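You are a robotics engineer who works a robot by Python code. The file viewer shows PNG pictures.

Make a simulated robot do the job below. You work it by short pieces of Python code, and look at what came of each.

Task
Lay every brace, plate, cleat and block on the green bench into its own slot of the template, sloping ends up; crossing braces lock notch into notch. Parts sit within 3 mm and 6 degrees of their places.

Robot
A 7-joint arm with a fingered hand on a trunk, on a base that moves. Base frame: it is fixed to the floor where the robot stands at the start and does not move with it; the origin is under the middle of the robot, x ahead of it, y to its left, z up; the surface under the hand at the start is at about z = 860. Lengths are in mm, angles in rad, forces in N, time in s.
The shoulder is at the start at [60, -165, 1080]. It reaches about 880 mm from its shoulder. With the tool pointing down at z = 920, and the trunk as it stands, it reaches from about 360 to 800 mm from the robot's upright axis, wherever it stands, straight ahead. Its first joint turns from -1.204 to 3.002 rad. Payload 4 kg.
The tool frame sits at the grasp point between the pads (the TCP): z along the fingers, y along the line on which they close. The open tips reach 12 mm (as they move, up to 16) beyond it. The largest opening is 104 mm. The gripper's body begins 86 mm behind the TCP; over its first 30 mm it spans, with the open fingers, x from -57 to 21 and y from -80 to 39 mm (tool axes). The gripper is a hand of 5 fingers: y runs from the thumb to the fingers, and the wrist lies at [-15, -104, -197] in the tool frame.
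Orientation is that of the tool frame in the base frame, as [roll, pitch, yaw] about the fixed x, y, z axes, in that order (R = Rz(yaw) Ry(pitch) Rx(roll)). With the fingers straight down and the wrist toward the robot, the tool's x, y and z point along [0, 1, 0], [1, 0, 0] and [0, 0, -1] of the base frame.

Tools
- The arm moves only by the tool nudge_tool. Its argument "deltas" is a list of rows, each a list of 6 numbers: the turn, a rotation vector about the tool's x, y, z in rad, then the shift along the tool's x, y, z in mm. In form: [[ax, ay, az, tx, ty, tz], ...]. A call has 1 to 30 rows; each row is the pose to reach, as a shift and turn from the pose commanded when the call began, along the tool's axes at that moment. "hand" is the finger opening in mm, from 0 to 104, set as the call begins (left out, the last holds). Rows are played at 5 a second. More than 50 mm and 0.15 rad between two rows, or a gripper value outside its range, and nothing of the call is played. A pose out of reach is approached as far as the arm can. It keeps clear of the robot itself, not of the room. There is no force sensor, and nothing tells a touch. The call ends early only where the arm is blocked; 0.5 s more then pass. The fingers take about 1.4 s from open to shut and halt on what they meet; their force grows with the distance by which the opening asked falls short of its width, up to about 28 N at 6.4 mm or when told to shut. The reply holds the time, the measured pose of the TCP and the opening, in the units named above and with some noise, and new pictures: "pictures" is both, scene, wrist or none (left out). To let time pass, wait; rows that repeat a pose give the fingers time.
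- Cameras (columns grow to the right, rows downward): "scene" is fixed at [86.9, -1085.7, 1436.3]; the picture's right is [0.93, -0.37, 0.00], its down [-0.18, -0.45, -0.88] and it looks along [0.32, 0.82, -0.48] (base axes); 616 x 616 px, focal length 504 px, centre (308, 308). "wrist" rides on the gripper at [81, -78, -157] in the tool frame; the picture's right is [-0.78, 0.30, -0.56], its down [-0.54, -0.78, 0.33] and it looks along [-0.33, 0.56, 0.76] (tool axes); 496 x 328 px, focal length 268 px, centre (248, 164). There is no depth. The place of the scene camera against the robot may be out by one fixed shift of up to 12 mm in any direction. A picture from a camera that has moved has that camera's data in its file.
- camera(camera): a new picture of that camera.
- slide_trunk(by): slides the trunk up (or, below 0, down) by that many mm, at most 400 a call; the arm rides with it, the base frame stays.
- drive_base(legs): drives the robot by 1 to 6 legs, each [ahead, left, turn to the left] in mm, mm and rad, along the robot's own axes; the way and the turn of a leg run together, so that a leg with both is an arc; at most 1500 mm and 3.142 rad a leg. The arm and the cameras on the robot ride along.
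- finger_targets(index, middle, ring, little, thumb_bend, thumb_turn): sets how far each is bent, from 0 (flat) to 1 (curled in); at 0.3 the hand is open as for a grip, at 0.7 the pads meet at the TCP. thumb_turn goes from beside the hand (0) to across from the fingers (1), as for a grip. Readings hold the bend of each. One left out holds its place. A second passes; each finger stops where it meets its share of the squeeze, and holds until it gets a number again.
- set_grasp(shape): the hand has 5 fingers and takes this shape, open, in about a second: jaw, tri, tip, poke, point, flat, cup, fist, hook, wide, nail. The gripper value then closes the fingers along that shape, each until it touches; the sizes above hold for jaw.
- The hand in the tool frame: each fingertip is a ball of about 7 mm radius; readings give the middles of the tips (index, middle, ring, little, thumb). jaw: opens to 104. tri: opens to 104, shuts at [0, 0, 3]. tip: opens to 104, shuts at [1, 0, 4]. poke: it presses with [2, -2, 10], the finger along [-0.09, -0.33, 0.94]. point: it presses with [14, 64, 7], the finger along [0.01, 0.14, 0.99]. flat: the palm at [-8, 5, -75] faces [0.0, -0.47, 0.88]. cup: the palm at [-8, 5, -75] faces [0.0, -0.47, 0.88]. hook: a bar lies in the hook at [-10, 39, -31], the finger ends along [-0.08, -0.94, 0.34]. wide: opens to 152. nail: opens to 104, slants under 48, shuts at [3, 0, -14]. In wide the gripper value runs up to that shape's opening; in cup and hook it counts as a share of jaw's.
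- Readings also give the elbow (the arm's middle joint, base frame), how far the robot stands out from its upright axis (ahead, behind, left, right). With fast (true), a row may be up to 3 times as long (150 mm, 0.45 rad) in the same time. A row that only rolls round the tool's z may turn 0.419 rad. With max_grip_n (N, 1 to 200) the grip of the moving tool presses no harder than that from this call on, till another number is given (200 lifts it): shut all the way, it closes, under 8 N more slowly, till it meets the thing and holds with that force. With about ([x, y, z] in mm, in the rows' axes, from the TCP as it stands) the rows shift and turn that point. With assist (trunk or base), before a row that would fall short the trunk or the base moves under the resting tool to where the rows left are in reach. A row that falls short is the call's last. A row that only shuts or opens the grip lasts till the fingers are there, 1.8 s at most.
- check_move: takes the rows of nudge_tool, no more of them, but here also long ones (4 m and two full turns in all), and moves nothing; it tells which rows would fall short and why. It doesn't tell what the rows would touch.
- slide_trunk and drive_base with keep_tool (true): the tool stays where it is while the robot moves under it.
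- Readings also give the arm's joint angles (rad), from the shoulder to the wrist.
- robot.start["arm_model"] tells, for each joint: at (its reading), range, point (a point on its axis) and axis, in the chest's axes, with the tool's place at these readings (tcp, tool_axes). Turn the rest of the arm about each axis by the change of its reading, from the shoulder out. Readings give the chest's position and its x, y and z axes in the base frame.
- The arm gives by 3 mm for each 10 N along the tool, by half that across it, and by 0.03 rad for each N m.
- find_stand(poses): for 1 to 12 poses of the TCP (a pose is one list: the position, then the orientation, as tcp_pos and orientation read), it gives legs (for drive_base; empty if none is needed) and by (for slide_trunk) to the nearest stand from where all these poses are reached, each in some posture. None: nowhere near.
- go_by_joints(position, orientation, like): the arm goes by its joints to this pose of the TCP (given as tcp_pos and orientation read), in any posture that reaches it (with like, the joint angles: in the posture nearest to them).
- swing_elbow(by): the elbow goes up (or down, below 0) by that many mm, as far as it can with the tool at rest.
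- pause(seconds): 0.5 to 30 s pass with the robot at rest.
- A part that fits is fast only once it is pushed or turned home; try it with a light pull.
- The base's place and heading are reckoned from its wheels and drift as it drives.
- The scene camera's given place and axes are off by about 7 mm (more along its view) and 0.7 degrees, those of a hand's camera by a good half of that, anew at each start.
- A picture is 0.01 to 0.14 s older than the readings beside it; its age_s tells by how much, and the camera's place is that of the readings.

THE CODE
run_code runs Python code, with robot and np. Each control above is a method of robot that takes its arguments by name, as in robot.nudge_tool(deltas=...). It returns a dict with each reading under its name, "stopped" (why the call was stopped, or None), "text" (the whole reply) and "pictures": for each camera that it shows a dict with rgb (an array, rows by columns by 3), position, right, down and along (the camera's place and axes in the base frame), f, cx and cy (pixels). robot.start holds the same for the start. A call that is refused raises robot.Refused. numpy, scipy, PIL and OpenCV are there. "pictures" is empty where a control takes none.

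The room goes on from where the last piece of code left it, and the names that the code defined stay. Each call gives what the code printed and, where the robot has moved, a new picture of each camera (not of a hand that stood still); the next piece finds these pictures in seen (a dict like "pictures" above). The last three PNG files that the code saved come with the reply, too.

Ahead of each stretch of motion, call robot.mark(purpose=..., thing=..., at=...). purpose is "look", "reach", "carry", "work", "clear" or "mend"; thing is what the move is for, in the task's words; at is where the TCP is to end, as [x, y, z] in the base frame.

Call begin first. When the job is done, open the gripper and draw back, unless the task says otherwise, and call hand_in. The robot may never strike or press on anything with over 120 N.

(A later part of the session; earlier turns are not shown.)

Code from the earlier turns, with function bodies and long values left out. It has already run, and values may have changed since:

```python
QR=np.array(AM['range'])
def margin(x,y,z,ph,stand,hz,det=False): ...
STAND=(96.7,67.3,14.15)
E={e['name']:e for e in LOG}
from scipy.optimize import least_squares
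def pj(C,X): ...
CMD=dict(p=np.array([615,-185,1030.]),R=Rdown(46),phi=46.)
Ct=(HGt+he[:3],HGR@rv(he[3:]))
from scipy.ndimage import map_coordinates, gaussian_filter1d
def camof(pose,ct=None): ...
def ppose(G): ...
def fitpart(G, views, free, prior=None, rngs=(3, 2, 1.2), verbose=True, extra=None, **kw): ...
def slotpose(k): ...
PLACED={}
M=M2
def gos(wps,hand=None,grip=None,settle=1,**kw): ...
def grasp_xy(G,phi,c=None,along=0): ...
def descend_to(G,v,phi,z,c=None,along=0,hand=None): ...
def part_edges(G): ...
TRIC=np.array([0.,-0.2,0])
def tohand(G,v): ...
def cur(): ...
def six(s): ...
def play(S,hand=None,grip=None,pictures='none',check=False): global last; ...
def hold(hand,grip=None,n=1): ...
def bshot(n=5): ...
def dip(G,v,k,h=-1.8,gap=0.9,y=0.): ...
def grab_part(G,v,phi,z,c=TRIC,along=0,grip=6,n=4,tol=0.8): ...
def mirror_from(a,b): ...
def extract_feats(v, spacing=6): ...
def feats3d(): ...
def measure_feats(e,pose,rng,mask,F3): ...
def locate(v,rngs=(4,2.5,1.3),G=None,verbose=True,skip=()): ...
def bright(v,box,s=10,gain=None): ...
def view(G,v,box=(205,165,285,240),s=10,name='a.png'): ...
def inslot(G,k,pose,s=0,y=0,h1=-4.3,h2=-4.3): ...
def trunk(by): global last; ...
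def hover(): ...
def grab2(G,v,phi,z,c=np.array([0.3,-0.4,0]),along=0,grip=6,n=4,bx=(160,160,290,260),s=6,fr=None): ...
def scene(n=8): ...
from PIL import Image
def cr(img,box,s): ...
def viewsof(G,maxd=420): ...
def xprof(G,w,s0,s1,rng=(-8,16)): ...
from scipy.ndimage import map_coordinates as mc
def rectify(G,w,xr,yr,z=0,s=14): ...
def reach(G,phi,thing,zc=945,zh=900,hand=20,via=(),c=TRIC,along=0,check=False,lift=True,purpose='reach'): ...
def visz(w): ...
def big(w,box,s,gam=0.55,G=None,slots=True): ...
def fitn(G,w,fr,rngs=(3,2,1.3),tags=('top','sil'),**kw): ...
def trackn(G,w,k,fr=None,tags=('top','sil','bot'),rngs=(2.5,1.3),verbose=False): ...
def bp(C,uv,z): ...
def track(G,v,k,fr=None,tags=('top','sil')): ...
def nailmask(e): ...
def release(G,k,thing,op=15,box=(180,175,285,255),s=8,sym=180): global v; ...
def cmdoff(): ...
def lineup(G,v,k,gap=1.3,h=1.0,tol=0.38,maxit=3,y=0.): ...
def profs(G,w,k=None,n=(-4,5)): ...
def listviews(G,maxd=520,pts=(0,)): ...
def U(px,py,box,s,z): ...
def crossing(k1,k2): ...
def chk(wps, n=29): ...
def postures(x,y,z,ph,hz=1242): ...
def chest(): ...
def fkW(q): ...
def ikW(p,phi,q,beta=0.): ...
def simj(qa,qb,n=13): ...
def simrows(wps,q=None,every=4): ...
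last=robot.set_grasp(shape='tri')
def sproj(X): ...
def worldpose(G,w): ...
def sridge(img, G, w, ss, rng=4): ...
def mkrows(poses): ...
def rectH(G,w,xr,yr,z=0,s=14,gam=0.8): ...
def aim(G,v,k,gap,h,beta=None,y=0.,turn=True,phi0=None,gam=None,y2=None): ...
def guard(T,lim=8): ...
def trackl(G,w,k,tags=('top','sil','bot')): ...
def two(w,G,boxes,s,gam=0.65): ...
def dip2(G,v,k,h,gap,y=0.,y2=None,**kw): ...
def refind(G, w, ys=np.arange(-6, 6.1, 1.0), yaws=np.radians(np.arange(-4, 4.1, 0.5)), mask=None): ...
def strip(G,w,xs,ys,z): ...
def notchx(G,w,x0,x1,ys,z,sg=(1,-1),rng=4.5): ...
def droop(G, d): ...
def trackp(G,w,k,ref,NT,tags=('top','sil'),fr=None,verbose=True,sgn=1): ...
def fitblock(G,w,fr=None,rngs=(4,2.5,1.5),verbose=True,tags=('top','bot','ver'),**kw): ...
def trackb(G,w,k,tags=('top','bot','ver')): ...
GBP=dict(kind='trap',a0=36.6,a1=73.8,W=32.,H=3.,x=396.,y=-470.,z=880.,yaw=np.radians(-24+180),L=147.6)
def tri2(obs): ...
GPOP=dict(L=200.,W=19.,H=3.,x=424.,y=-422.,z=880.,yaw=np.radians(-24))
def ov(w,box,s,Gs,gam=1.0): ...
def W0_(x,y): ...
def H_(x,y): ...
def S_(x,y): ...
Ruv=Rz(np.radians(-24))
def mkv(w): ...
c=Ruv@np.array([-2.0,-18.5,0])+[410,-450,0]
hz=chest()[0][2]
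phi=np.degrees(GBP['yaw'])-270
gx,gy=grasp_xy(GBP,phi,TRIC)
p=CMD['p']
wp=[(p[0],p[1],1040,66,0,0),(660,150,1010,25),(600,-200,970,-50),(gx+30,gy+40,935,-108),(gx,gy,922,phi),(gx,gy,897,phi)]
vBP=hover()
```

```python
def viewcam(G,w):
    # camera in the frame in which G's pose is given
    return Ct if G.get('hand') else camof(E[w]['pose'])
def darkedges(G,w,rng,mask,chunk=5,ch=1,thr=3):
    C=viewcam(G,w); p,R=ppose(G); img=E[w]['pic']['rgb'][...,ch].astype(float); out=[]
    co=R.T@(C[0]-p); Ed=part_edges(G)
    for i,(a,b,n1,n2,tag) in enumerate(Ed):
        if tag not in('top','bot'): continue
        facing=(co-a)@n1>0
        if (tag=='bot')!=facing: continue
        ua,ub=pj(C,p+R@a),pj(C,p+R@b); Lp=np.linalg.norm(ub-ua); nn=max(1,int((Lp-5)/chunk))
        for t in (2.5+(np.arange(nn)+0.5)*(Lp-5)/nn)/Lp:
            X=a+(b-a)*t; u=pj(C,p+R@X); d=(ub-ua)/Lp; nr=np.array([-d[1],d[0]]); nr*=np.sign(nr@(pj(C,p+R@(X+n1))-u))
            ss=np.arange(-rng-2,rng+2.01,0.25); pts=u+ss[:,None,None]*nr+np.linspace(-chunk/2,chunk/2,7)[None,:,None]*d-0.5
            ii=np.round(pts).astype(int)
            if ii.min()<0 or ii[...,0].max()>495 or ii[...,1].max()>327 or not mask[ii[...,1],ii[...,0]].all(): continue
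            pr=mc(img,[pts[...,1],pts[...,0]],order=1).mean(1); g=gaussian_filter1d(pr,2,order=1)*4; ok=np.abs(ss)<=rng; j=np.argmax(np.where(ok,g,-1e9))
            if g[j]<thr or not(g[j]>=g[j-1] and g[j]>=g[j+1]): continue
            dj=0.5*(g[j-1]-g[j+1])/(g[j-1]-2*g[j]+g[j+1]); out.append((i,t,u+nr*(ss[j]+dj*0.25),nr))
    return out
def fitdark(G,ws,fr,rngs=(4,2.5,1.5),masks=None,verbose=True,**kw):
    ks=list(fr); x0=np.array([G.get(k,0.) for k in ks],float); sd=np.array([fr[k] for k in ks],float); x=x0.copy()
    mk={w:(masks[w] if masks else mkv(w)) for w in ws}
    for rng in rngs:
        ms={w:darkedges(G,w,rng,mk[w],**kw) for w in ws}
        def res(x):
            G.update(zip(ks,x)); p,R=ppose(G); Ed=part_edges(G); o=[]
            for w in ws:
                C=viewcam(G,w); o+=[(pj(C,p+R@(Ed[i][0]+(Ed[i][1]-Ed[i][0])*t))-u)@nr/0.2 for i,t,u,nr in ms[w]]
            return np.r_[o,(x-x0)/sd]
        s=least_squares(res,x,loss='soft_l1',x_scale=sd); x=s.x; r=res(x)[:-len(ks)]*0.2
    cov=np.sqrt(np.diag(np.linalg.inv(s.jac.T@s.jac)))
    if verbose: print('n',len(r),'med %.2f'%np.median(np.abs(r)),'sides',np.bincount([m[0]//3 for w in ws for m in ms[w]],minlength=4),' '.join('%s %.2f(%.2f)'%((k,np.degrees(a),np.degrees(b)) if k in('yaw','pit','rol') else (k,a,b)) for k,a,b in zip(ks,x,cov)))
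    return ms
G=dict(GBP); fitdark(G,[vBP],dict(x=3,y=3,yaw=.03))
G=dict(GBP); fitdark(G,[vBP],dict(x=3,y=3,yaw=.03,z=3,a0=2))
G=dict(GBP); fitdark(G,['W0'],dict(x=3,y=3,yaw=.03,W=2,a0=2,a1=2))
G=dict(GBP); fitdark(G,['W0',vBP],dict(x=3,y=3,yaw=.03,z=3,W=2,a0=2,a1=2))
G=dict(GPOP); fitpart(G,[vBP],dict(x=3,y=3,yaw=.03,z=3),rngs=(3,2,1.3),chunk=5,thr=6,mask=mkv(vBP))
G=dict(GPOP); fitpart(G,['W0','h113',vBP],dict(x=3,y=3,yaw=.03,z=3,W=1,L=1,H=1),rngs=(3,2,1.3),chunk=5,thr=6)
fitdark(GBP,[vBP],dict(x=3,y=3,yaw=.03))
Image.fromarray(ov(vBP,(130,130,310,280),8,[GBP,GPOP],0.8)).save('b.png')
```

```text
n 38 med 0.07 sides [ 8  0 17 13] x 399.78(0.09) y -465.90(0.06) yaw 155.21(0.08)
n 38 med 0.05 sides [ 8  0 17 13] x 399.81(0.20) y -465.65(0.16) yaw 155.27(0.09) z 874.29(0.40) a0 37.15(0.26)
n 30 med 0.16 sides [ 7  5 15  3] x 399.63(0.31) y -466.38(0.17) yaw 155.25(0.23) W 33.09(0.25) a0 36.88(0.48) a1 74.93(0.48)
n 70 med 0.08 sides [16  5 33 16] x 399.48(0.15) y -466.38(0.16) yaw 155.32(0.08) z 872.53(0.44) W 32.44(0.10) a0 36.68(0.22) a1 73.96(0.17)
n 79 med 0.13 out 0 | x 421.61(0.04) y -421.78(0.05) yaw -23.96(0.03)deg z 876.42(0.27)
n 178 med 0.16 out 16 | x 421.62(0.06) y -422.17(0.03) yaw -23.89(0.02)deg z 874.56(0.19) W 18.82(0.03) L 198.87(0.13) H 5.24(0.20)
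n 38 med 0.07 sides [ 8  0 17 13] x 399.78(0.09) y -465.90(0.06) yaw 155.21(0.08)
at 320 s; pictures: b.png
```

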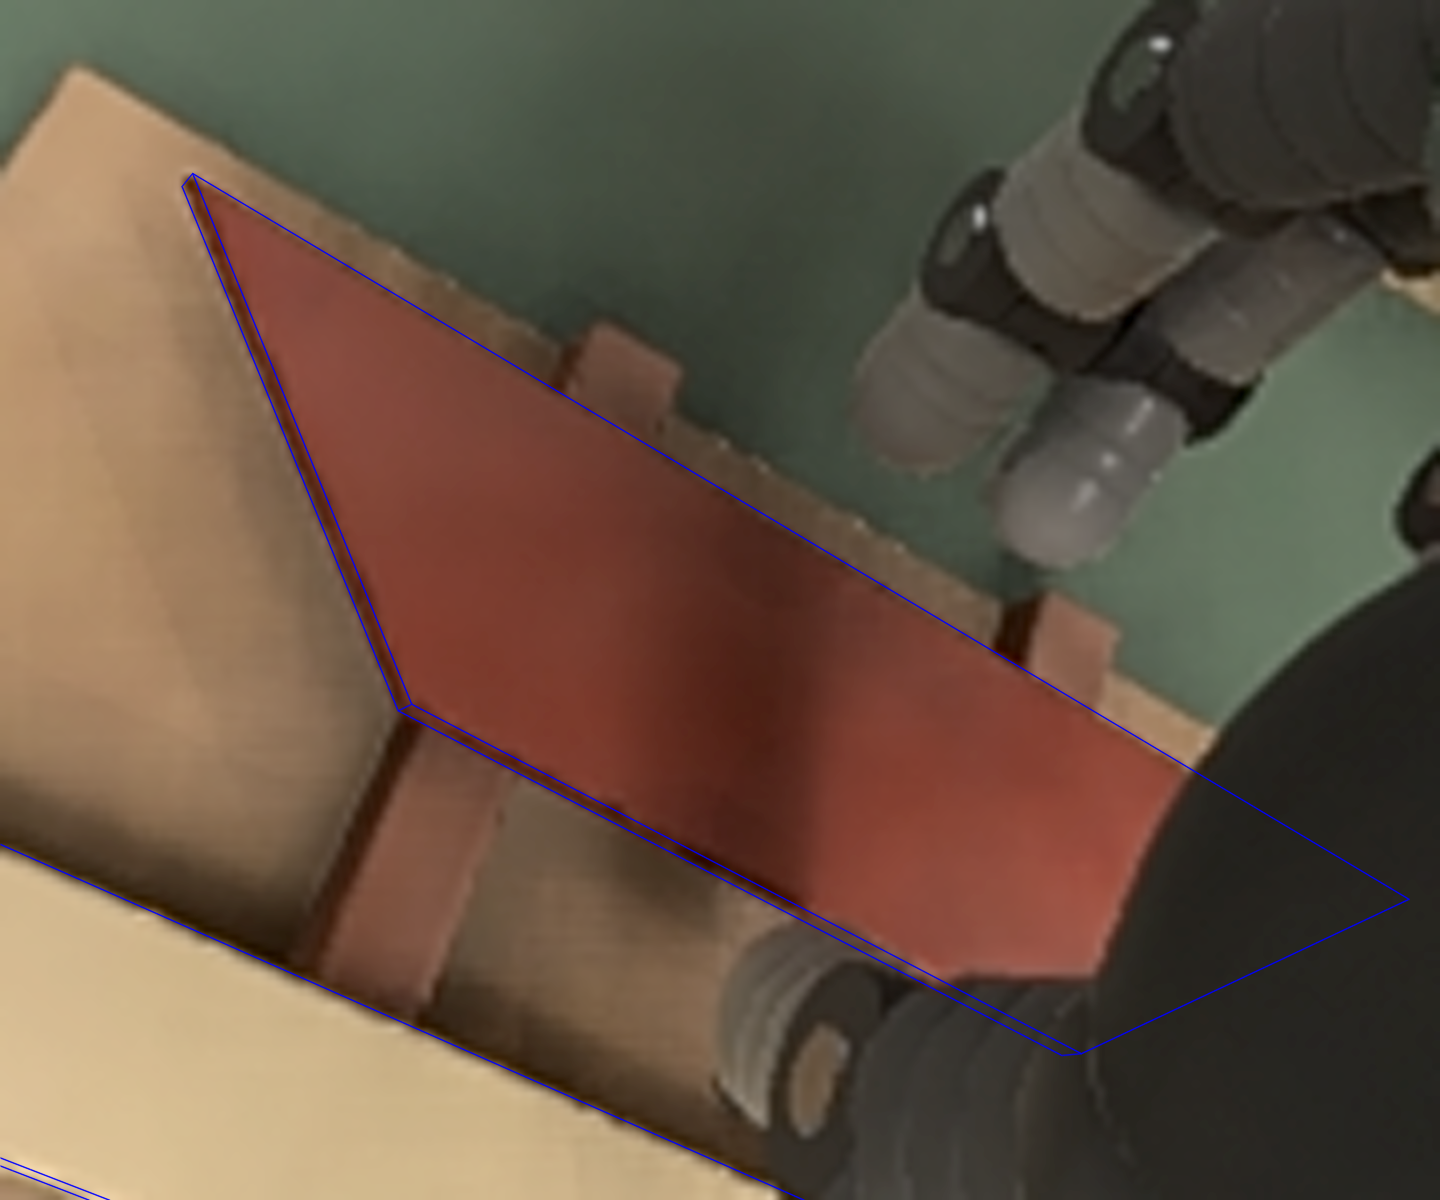

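```python
GBP['z']=874.0; fitdark(GBP,[vBP],dict(x=3,y=3,yaw=.03))
phi=np.degrees(GBP['yaw'])-270
descend_to(GBP,vBP,phi,881.6,c=np.array([0,-0.3,0]))
g=bshot(); print(E[g]['pose'][0],E[g]['r']['fingertips'])
GH=tohand(GBP,g); print({k:round(float(GH[k]),3) for k in('x','y','z','yaw','pit','rol')})
fitdark(GH,[g],dict(x=2,y=2,yaw=.02,z=1.5))
Image.fromarray(ov(g,(130,130,310,280),8,[GH],0.8)).save('b.png')
```

```text
n 38 med 0.06 sides [ 8  0 17 13] x 399.87(0.09) y -465.79(0.06) yaw 155.22(0.08)
t 320.9 tcp [ 399.5 -467.5  880.1] phi -114.87 z-ax [ 0.002  0.004 -1.   ] open 39.6 stopped None
  q [1.129, 1.92, -1.82, 1.934, 0.983, -1.375, 2.498] elbow [186.1, -413.1, 1281.4] chest [97.0, 67.3, 1244.3]
[ 399.4172165  -466.57892403  880.24548644] [[9.0, 27.9, 5.0], [-8.8, 26.9, 3.3], [-25.2, -7.1, -55.3], [-35.5, -7.9, -62.5], [-0.3, -29.0, 3.3]]
{'x': 0.077, 'y': -0.877, 'z': 6.249, 'yaw': -3.14, 'pit': -0.001, 'rol': 0.004}
n 36 med 0.09 sides [ 6  0 16 14] x -0.72(0.10) y -1.02(0.19) yaw -179.83(0.09) z 6.57(0.39)
at 321 s; pictures: scene, wrist, b.png
```

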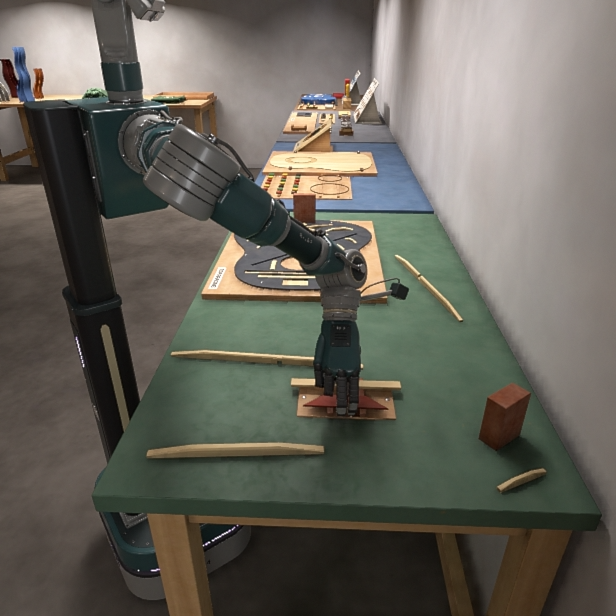

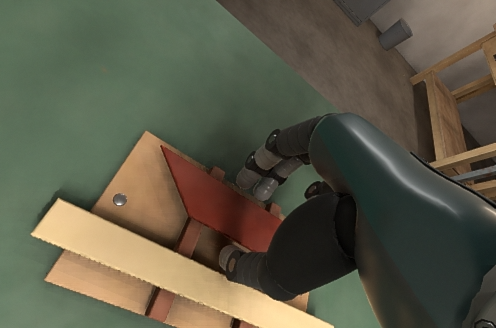

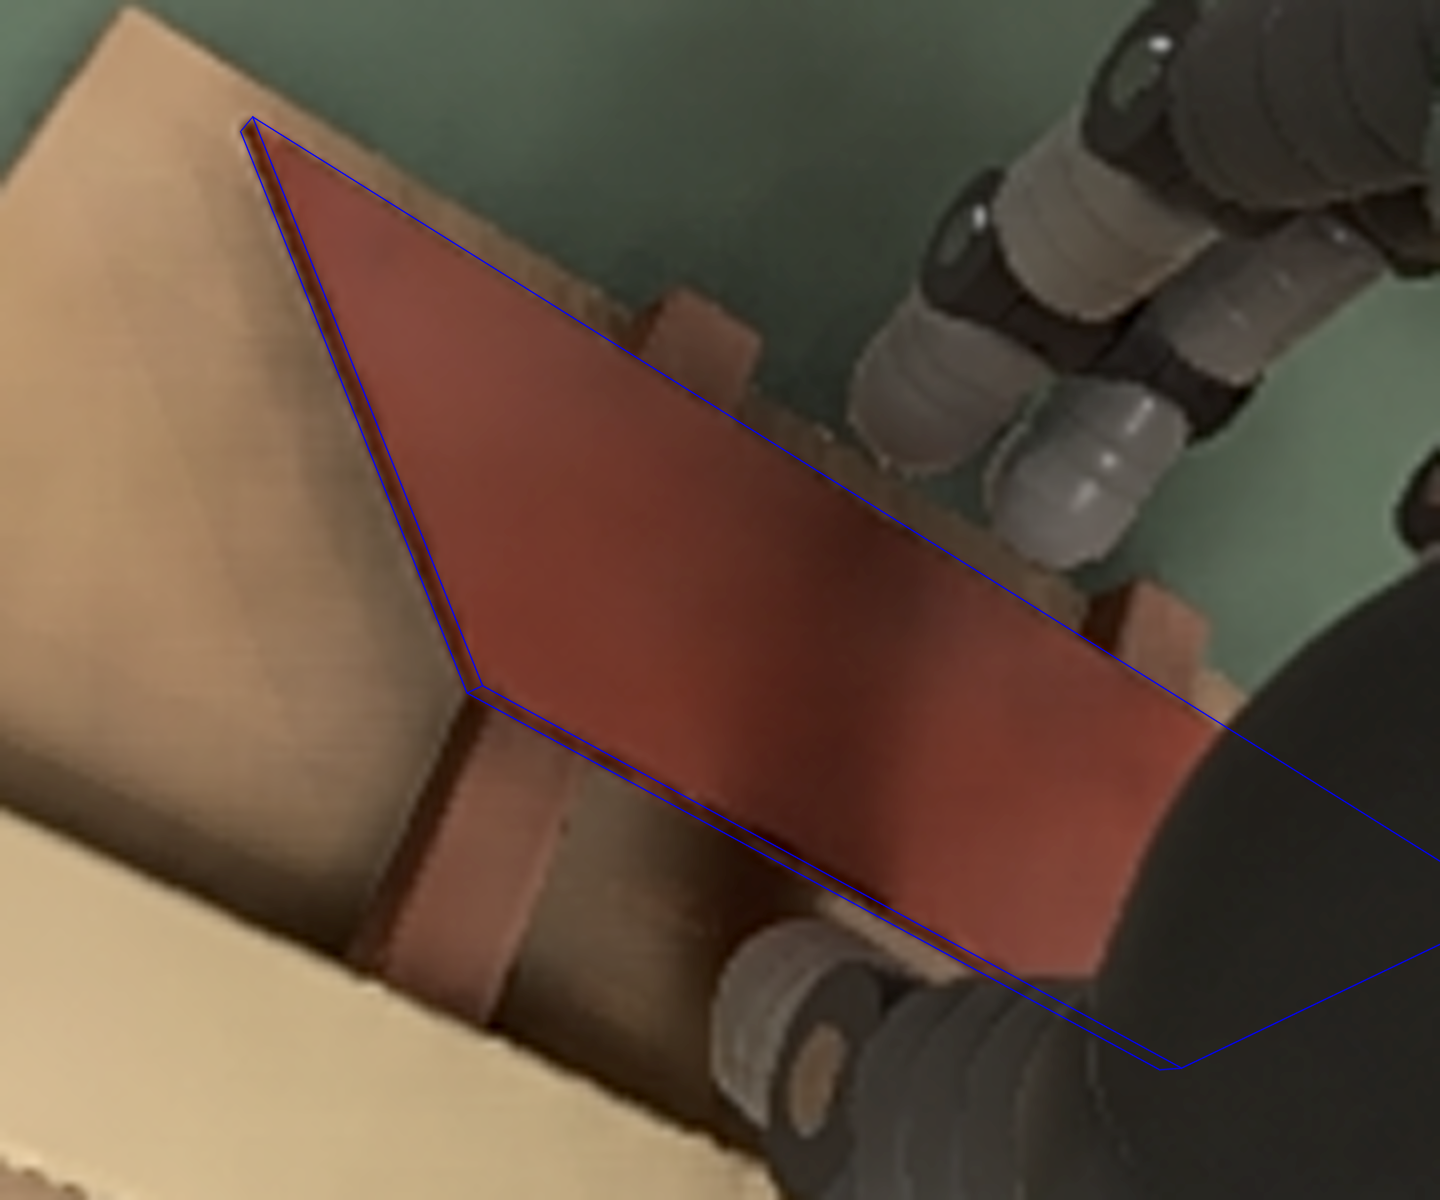

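```python
r=hold(0,grip=5,n=4)
g2=bshot(); G=dict(GH); fitdark(G,[g2],dict(x=2,y=2,yaw=.02,z=1.5))
Image.fromarray(ov(g2,(130,130,310,280),8,[G],0.8)).save('b.png')
```

```text
t 322.5 open 27.0 tips [[8.0, 20.7, 4.2], [-8.9, 20.2, 4.5], [-0.5, -21.4, 2.8]]
n 29 med 0.09 sides [ 7  0  8 14] x -0.44(0.13) y -0.93(0.25) yaw -181.59(0.17) z 7.12(0.69)
at 323 s; pictures: scene, wrist, b.png
```

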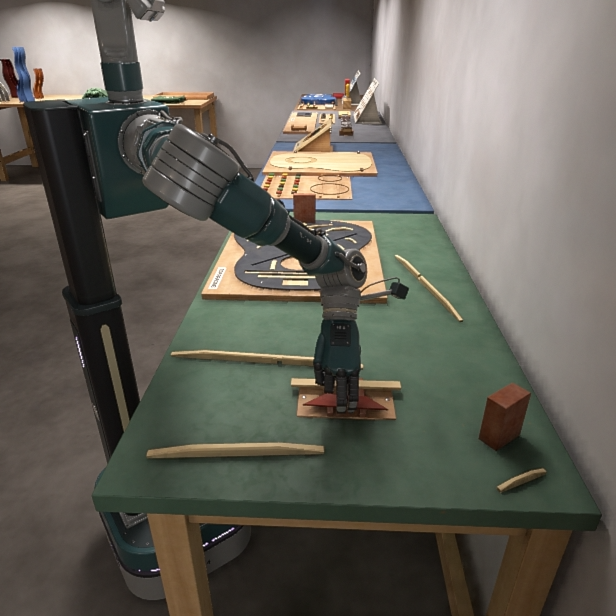

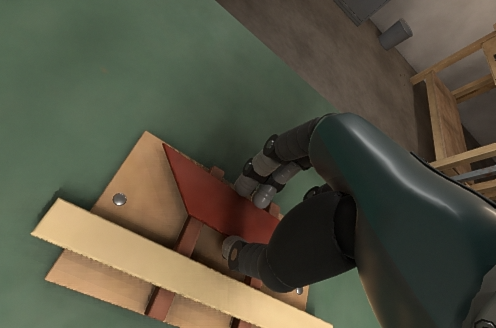

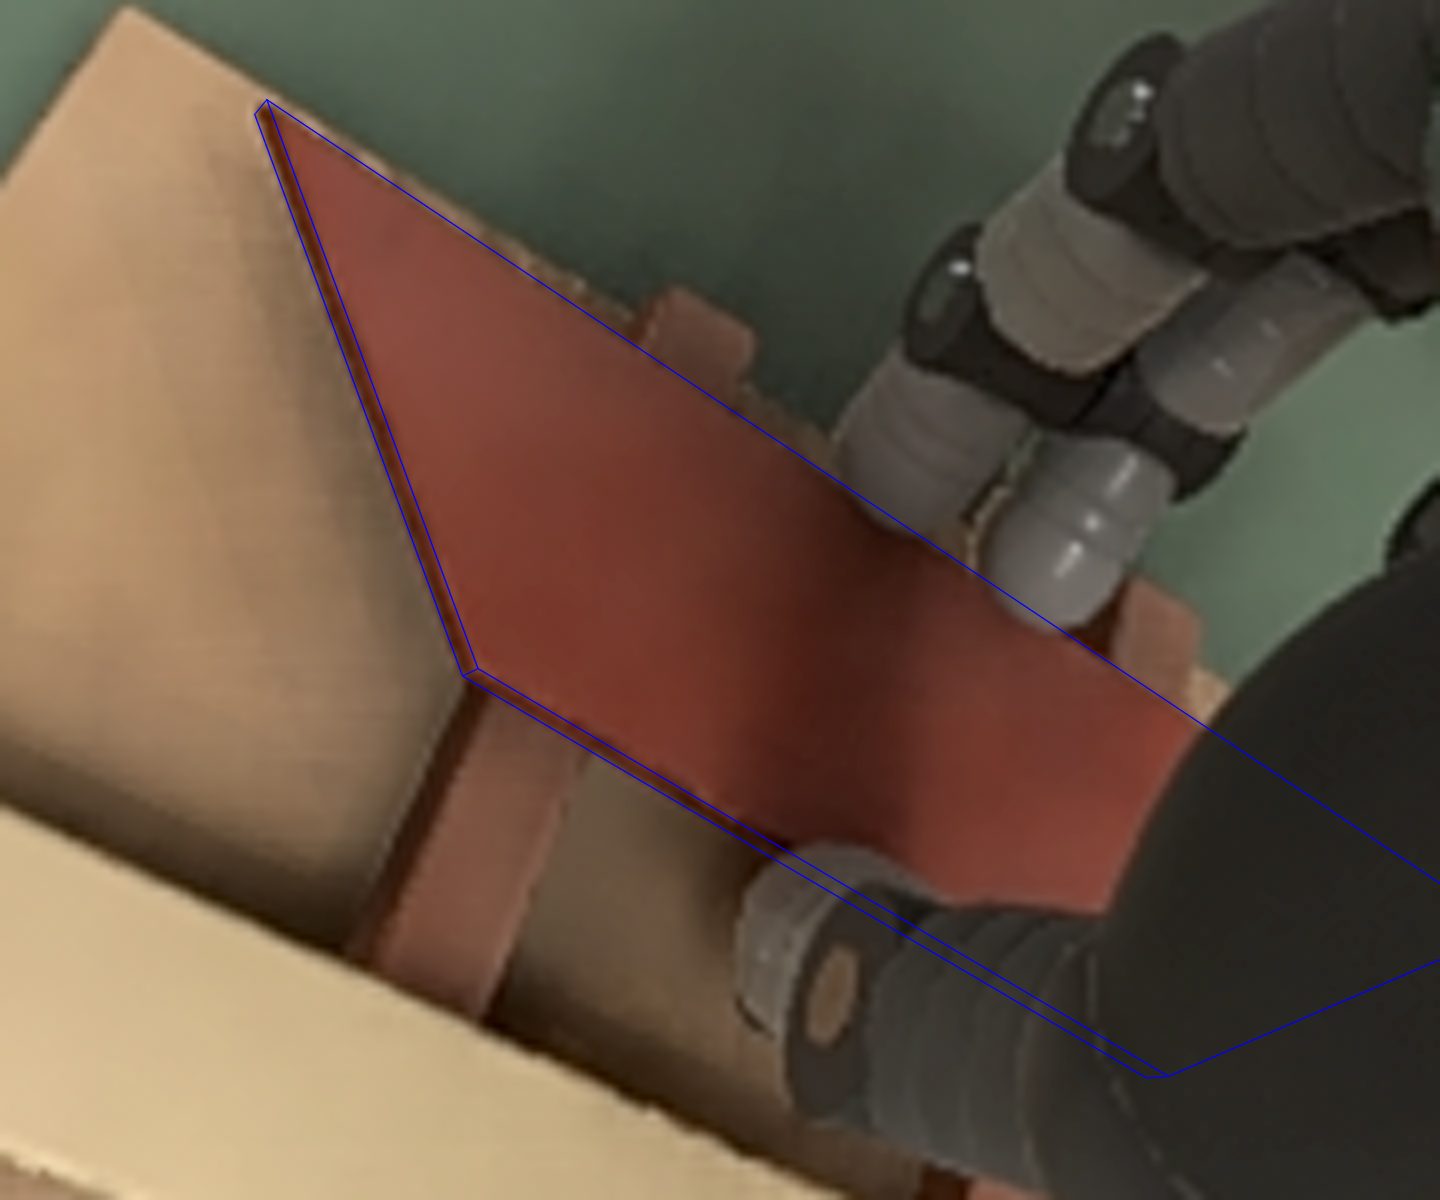

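```python
cS,aS=slotpose('BP'); print(cS,aS)
robot.mark(purpose='carry',thing='bridge plate',at=[float(cS[0]),float(cS[1]),898.])
T0=cur(); play([T0+[0,0,d,0,0,0] for d in (2,5,9,12)])
g3=bshot(); print(E[g3]['r']['opening'],E[g3]['r']['fingertips'])
GH=G; G=dict(GH); fitdark(G,[g3],dict(x=2,y=2,yaw=.03,z=1.0,pit=.04,rol=.05))
Image.fromarray(ov(g3,(130,130,310,280),8,[G],0.8)).save('b.png')
sc=scene(8); Image.fromarray(cr(sc['rgb'],(280,365,415,430),12)).save('a.png')
```

```text
[587.24848653 243.16852842 885.94066388] -24.030656299089692
16.0 [[9.2, 14.1, 3.6], [-9.1, 12.4, 3.1], [-25.1, -7.0, -59.5], [-36.1, -8.2, -65.3], [-0.1, -13.1, 2.2]]
n 5 med 0.21 sides [0 0 5 0] x -0.39(2.00) y 1.34(0.80) yaw -177.52(1.96) z 6.89(1.03) pit -2.14(3.48) rol 0.56(2.88)
at 324 s; pictures: scene, wrist, b.png, a.png
```

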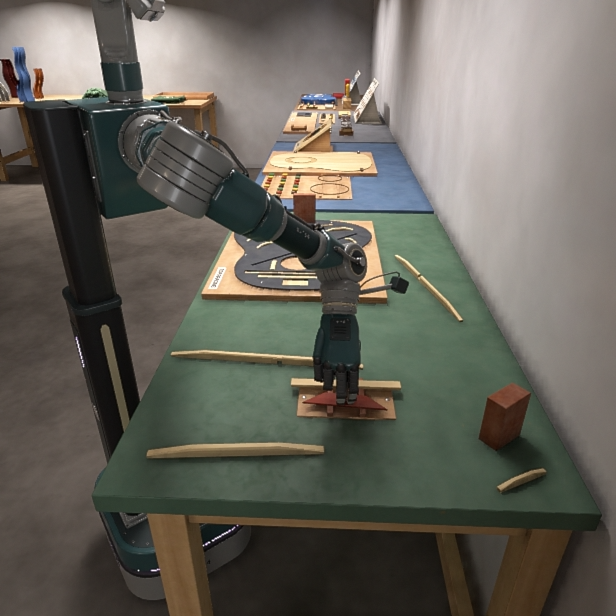

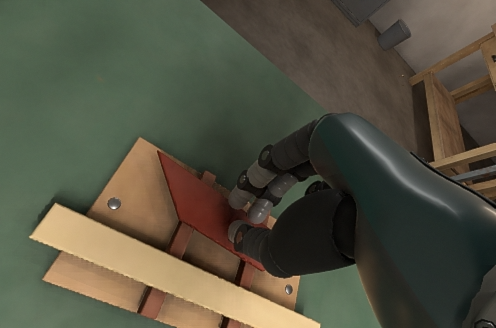

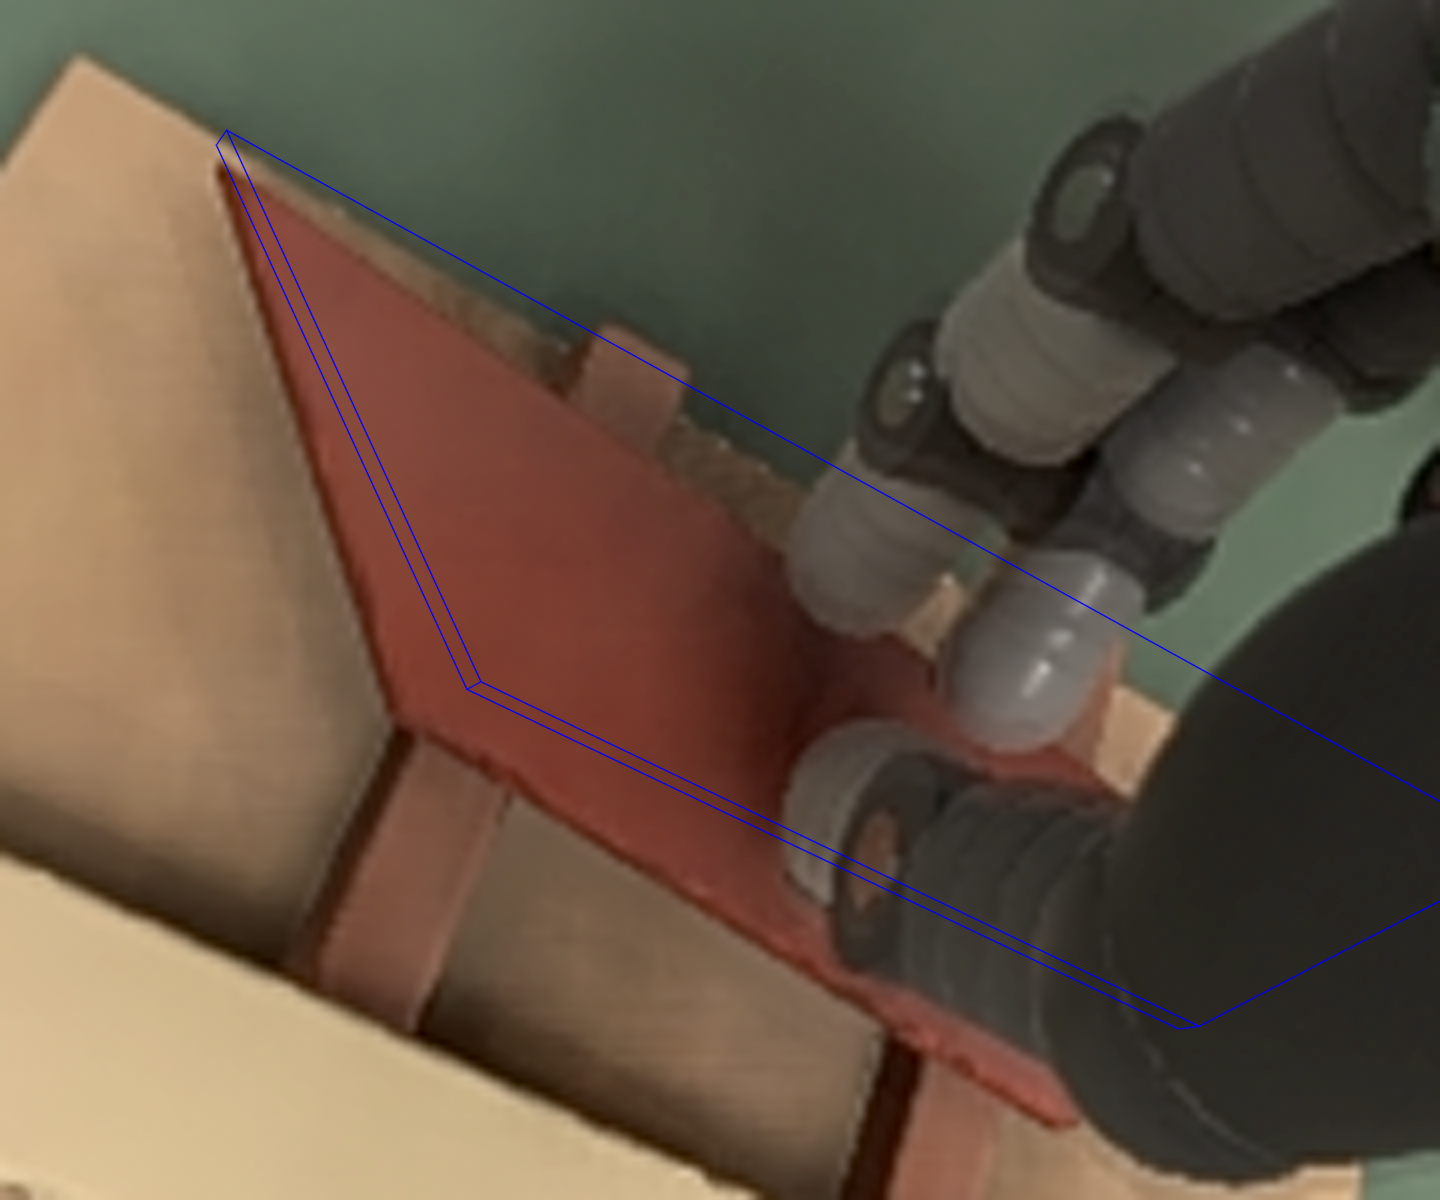

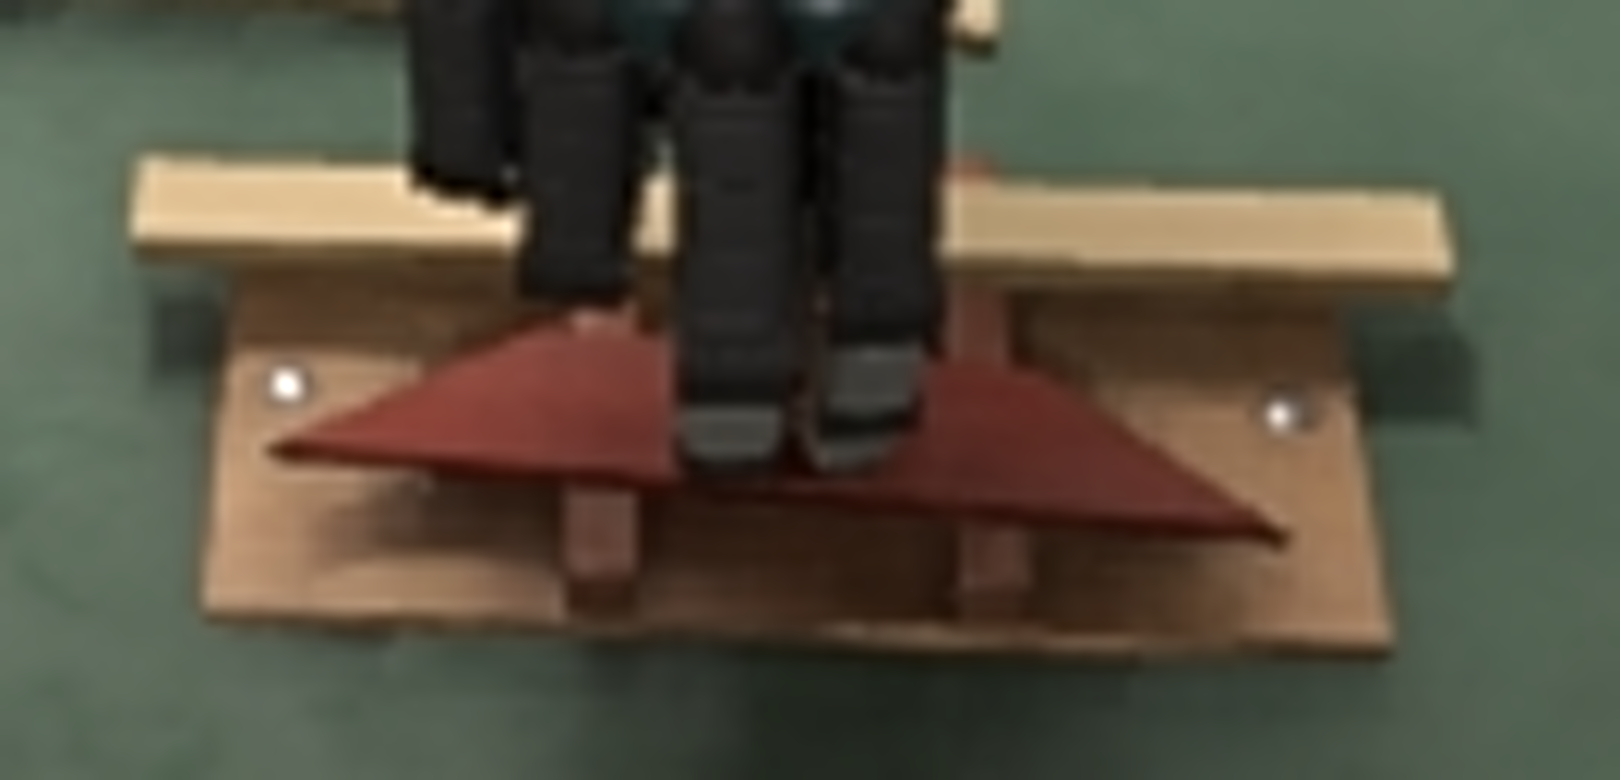

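```python
for k,e in E.items():
    r=e.get('r',{})
    if r.get('shape')=='nail': print(k,r['opening'],r['fingertips'][0],r['fingertips'][4],np.round(r['tcp_pos'][2],1),end=' | ')
print({k:(round(float(PLACED[k]['L']),1),round(float(PLACED[k]['W']),1)) for k in ('CA','CB','SHR','SHL')})
print(last['text'])
```

```text
W1n 103.1 [0.4, 58.0, 3.2] [-0.3, -59.0, 2.4] 1150.7 | W2 104.1 [0.1, 58.3, 1.5] [-0.5, -60.1, 2.5] 1028.1 | W3 32.4 [2.4, 22.2, -14.5] [1.7, -24.5, -15.6] 914.7 | W4 28.3 [1.9, 20.4, -13.6] [2.0, -21.3, -15.3] 861.1 | W5 28.3 [1.9, 20.4, -13.6] [2.0, -21.3, -15.3] 855.4 | W6 28.3 [1.9, 20.4, -13.6] [2.0, -21.3, -15.3] 852.5 | W7 28.3 [1.9, 20.4, -13.6] [2.0, -21.3, -15.3] 852.3 | W8 18.8 [3.0, 15.3, -13.5] [3.5, -17.7, -15.2] 852.2 | W9 11.6 [2.9, 12.7, -13.2] [2.2, -14.4, -15.2] 898.9 | W10 12.0 [2.5, 11.4, -13.5] [2.2, -14.4, -15.2] 1048.3 | W11 11.9 [2.5, 11.4, -13.5] [2.2, -14.4, -15.2] 887.9 | W12 11.9 [2.5, 11.4, -13.5] [2.2, -14.4, -15.2] 878.7 | W13 12.1 [2.5, 11.4, -13.5] [2.2, -14.4, -15.2] 879.4 | W14 12.2 [2.5, 11.4, -13.5] [2.2, -14.4, -15.2] 879.3 | W15 12.2 [2.5, 11.4, -13.5] [2.2, -14.4, -15.2] 879.4 | W16 12.2 [2.5, 11.4, -13.5] [2.2, -14.4, -15.2] 879.5 | W17 12.2 [2.5, 11.4, -13.5] [3.0, -16.0, -14.6] 878.8 | W18 12.2 [2.5, 11.4, -13.5] [3.0, -16.0, -14.6] 878.8 | W19 25.5 [3.7, 17.6, -13.9] [2.3, -21.8, -14.8] 878.8 | C2a 27.3 [1.7, 20.9, -13.7] [2.3, -21.8, -14.8] 884.4 | C2b 27.6 [1.7, 20.9, -13.7] [2.3, -21.8, -14.8] 852.9 | C2c 11.7 [3.7, 11.3, -14.5] [2.1, -14.4, -15.1] 853.1 | C2d 10.9 [3.6, 12.0, -14.6] [1.9, -13.8, -14.9] 885.8 | C2e 10.4 [3.6, 12.0, -14.6] [1.9, -13.8, -14.9] 882.6 | C2f 10.4 [3.6, 12.0, -14.6] [1.9, -13.8, -14.9] 879.4 | C2g 23.9 [2.8, 18.5, -12.7] [1.6, -20.3, -14.4] 879.2 | C3a 27.2 [1.7, 21.4, -13.2] [2.5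, -22.3, -13.9] 886.6 | C3b 28.6 [1.8, 21.0, -13.8] [2.0, -22.5, -15.2] 853.4 | C3c 12.9 [3.3, 11.8, -13.6] [2.4, -15.4, -15.8] 853.1 | C3d 11.0 [4.2, 12.0, -12.5] [2.5, -15.4, -15.8] 897.7 | C3e 11.2 [3.0, 12.2, -14.0] [1.3, -14.5, -14.7] 885.6 | C3f 11.2 [3.0, 12.2, -14.0] [1.3, -14.5, -14.7] 880.0 | s1 11.2 [3.0, 12.2, -14.0] [1.3, -14.5, -14.7] 880.1 | s2 11.3 [3.0, 12.2, -14.0] [1.3, -14.5, -14.7] 879.7 | s3 11.3 [3.0, 12.2, -14.0] [1.3, -14.5, -14.7] 879.7 | s4 11.3 [3.0, 12.2, -14.0] [1.3, -14.5, -14.7] 879.7 | s5 25.1 [3.3, 18.7, -14.7] [1.9, -20.9, -14.9] 878.3 | h73 98.2 [0.7, 59.4, 2.1] [0.1, -58.6, 1.7] 895.1 | g74 22.7 [2.8, 17.6, -14.8] [1.9, -18.3, -15.0] 852.6 | g75 10.9 [3.7, 10.7, -14.5] [2.6, -14.3, -14.7] 851.9 | g76 8.1 [2.4, 9.9, -13.4] [2.5, -13.5, -15.4] 864.9 | s77 8.0 [3.9, 10.4, -14.4] [2.5, -13.5, -15.4] 886.6 | s78 8.0 [3.9, 10.4, -14.4] [2.5, -13.5, -15.4] 883.5 | s79 8.2 [3.9, 10.4, -14.4] [2.5, -13.5, -15.4] 879.7 | s80 8.2 [3.9, 10.4, -14.4] [3.1, -13.0, -14.7] 879.6 | s81 8.0 [3.9, 10.4, -14.4] [3.1, -13.0, -14.7] 881.4 | s82 23.1 [3.5, 17.0, -14.3] [2.5, -19.5, -15.0] 880.9 | h83 23.9 [2.1, 18.5, -12.9] [2.5, -19.5, -15.0] 884.6 | g84 24.2 [3.3, 18.4, -13.6] [2.5, -19.5, -15.0] 853.4 | g85 9.2 [3.5, 10.2, -12.6] [2.5, -13.3, -14.4] 853.8 | g86 8.9 [3.4, 10.8, -14.1] [1.8, -12.6, -15.7] 865.8 | s87 8.4 [4.4, 9.8, -14.3] [3.1, -13.3, -14.9] 884.4 | s88 8.4 [4.4, 9.8, -14.3] [3.1, -13.3, -14.9] 882.5 | s89 8.4 [4.4, 9.8, -14.3] [3.1, -13.3, -14.9] 882.2 | s90 8.4 [4.4, 9.8, -14.3] [3.1, -13.3, -14.9] 883.6 | s91 8.7 [4.4, 9.8, -14.3] [3.1, -13.3, -14.9] 879.9 | s92 21.7 [2.3, 16.8, -14.2] [1.9, -19.3, -14.9] 880.1 | {'CA': (16.0, 16.0), 'CB': (16.0, 16.0), 'SHR': (56.0, 12.2), 'SHL': (56.0, 12.2)}
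time: 323.8
tcp_pos: [399.2, -466.4, 892.6]
orientation: [-3.137, -0.001, -0.434]
opening: 16.0
shape: tri
bend: [0.64, 0.66, 0.97, 0.98, 0.64, 1.0]
fingertips: [[9.2, 14.1, 3.6], [-9.1, 12.4, 3.1], [-25.1, -7.0, -59.5], [-36.1, -8.2, -65.3], [-0.1, -13.1, 2.2]]
joint angles: [1.131, 1.944, -1.789, 1.955, 0.993, -1.401, 2.477]
elbow: [174.2, -413.5, 1287.5]
joints allow a turn about the tool's z of: [0.873, -6.283]
trunk travel left (down, up): [-738.0, 172.0]
robot x, y, heading: [96.0, 71.7, 0.245]
stands out: [275.0, 240.0, 240.0, 643.0]
chest position: [96.8, 67.4, 1244.2]
chest axes: [[0.9697, 0.2442, 0.0], [-0.2442, 0.9697, 0.0043], [0.0011, -0.0042, 1.0]]
at 324 s; pictures: none, as the robot has not moved
```

```python
ims=[(255*(cr(E[k]['pic']['rgb'],(225,150,305,270),7)/255.)**0.7).astype(np.uint8) for k in('W3','C2b','C2d')]
Image.fromarray(np.hstack(ims)).save('a.png')
ims=[(255*(cr(E[k]['pic']['rgb'],(210,150,290,280),7)/255.)**0.6).astype(np.uint8) for k in(g,g2,'s120')]
Image.fromarray(np.hstack(ims)).save('b.png')
for k,e in E.items():
    r=e.get('r',{})
    if r.get('shape')=='tri' and k[0]=='g': print(k,r['opening'],r['fingertips'][0],r['fingertips'][1],r['fingertips'][4])
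```

```text
g26 21.2 [8.8, 16.9, 3.9] [-9.2, 16.6, 4.1] [-0.6, -17.6, 3.0]
g27 0.0 [8.8, 7.1, 4.3] [-8.2, 5.3, 4.3] [0.1, -13.6, 4.2]
g28 0.0 [8.4, 6.6, 4.0] [-8.8, 5.4, 3.0] [0.0, -12.4, 4.1]
g29 18.9 [9.4, 16.5, 4.1] [-8.3, 15.5, 4.4] [-0.5, -20.1, 3.2]
g30 0.1 [10.4, 4.8, 4.5] [-7.9, 4.6, 4.0] [0.4, -13.0, 2.6]
g31 0.1 [10.4, 4.8, 4.5] [-7.9, 4.6, 4.0] [0.4, -13.0, 2.6]
g38 20.5 [8.0, 17.5, 4.4] [-7.7, 17.3, 4.1] [-0.1, -18.2, 3.4]
g39 4.8 [8.7, 10.1, 4.5] [-8.8, 7.9, 4.0] [-0.1, -10.8, 2.6]
g47 18.2 [9.6, 17.3, 3.7] [-8.2, 17.8, 4.1] [0.5, -18.2, 2.7]
g48 2.3 [8.8, 9.5, 4.5] [-9.2, 7.5, 3.9] [0.4, -10.9, 3.0]
g61 23.9 [7.6, 18.1, 3.8] [-9.2, 18.8, 4.6] [-0.7, -18.9, 2.8]
g62 5.2 [9.5, 9.5, 3.7] [-9.0, 7.7, 4.4] [-0.1, -11.3, 3.1]
g65 19.4 [9.8, 16.1, 4.1] [-10.3, 16.4, 4.4] [0.0, -16.4, 2.7]
g66 2.7 [8.9, 8.1, 3.5] [-9.1, 6.7, 4.1] [-0.2, -11.0, 3.1]
g67 2.6 [8.9, 8.1, 3.5] [-9.1, 6.7, 4.1] [-0.2, -11.0, 3.1]
g95 17.9 [9.2, 17.5, 3.6] [-8.9, 17.8, 4.0] [0.2, -16.6, 3.8]
g96 2.4 [9.3, 9.1, 3.5] [-8.3, 8.0, 4.6] [-0.4, -9.2, 3.0]
g97 2.6 [7.8, 9.4, 3.5] [-8.3, 8.0, 4.6] [-0.4, -9.2, 3.0]
g104 20.8 [9.3, 16.6, 4.2] [-9.8, 17.7, 3.8] [-0.5, -19.3, 2.8]
g105 0.5 [8.5, 5.9, 4.2] [-7.0, 5.5, 4.2] [-0.2, -14.0, 3.9]
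g106 0.9 [9.3, 7.2, 4.1] [-7.0, 5.5, 4.2] [-0.2, -14.0, 3.9]
g107 0.9 [9.3, 7.2, 4.1] [-7.0, 5.5, 4.2] [-0.7, -13.2, 4.0]
g114 32.9 [9.1, 23.5, 3.8] [-8.2, 22.9, 4.6] [0.4, -23.9, 2.5]
g115 14.2 [8.6, 13.8, 5.0] [-9.1, 13.7, 3.7] [0.3, -14.3, 3.5]
g116 14.2 [7.4, 13.7, 4.4] [-9.1, 13.7, 3.7] [0.3, -14.3, 3.5]
g124 39.6 [9.0, 27.9, 5.0] [-8.8, 26.9, 3.3] [-0.3, -29.0, 3.3]
g125 27.0 [8.0, 20.7, 4.2] [-8.9, 20.2, 4.5] [-0.5, -21.4, 2.8]
g126 16.0 [9.2, 14.1, 3.6] [-9.1, 12.4, 3.1] [-0.1, -13.1, 2.2]
at 324 s; pictures: a.png, b.png
```

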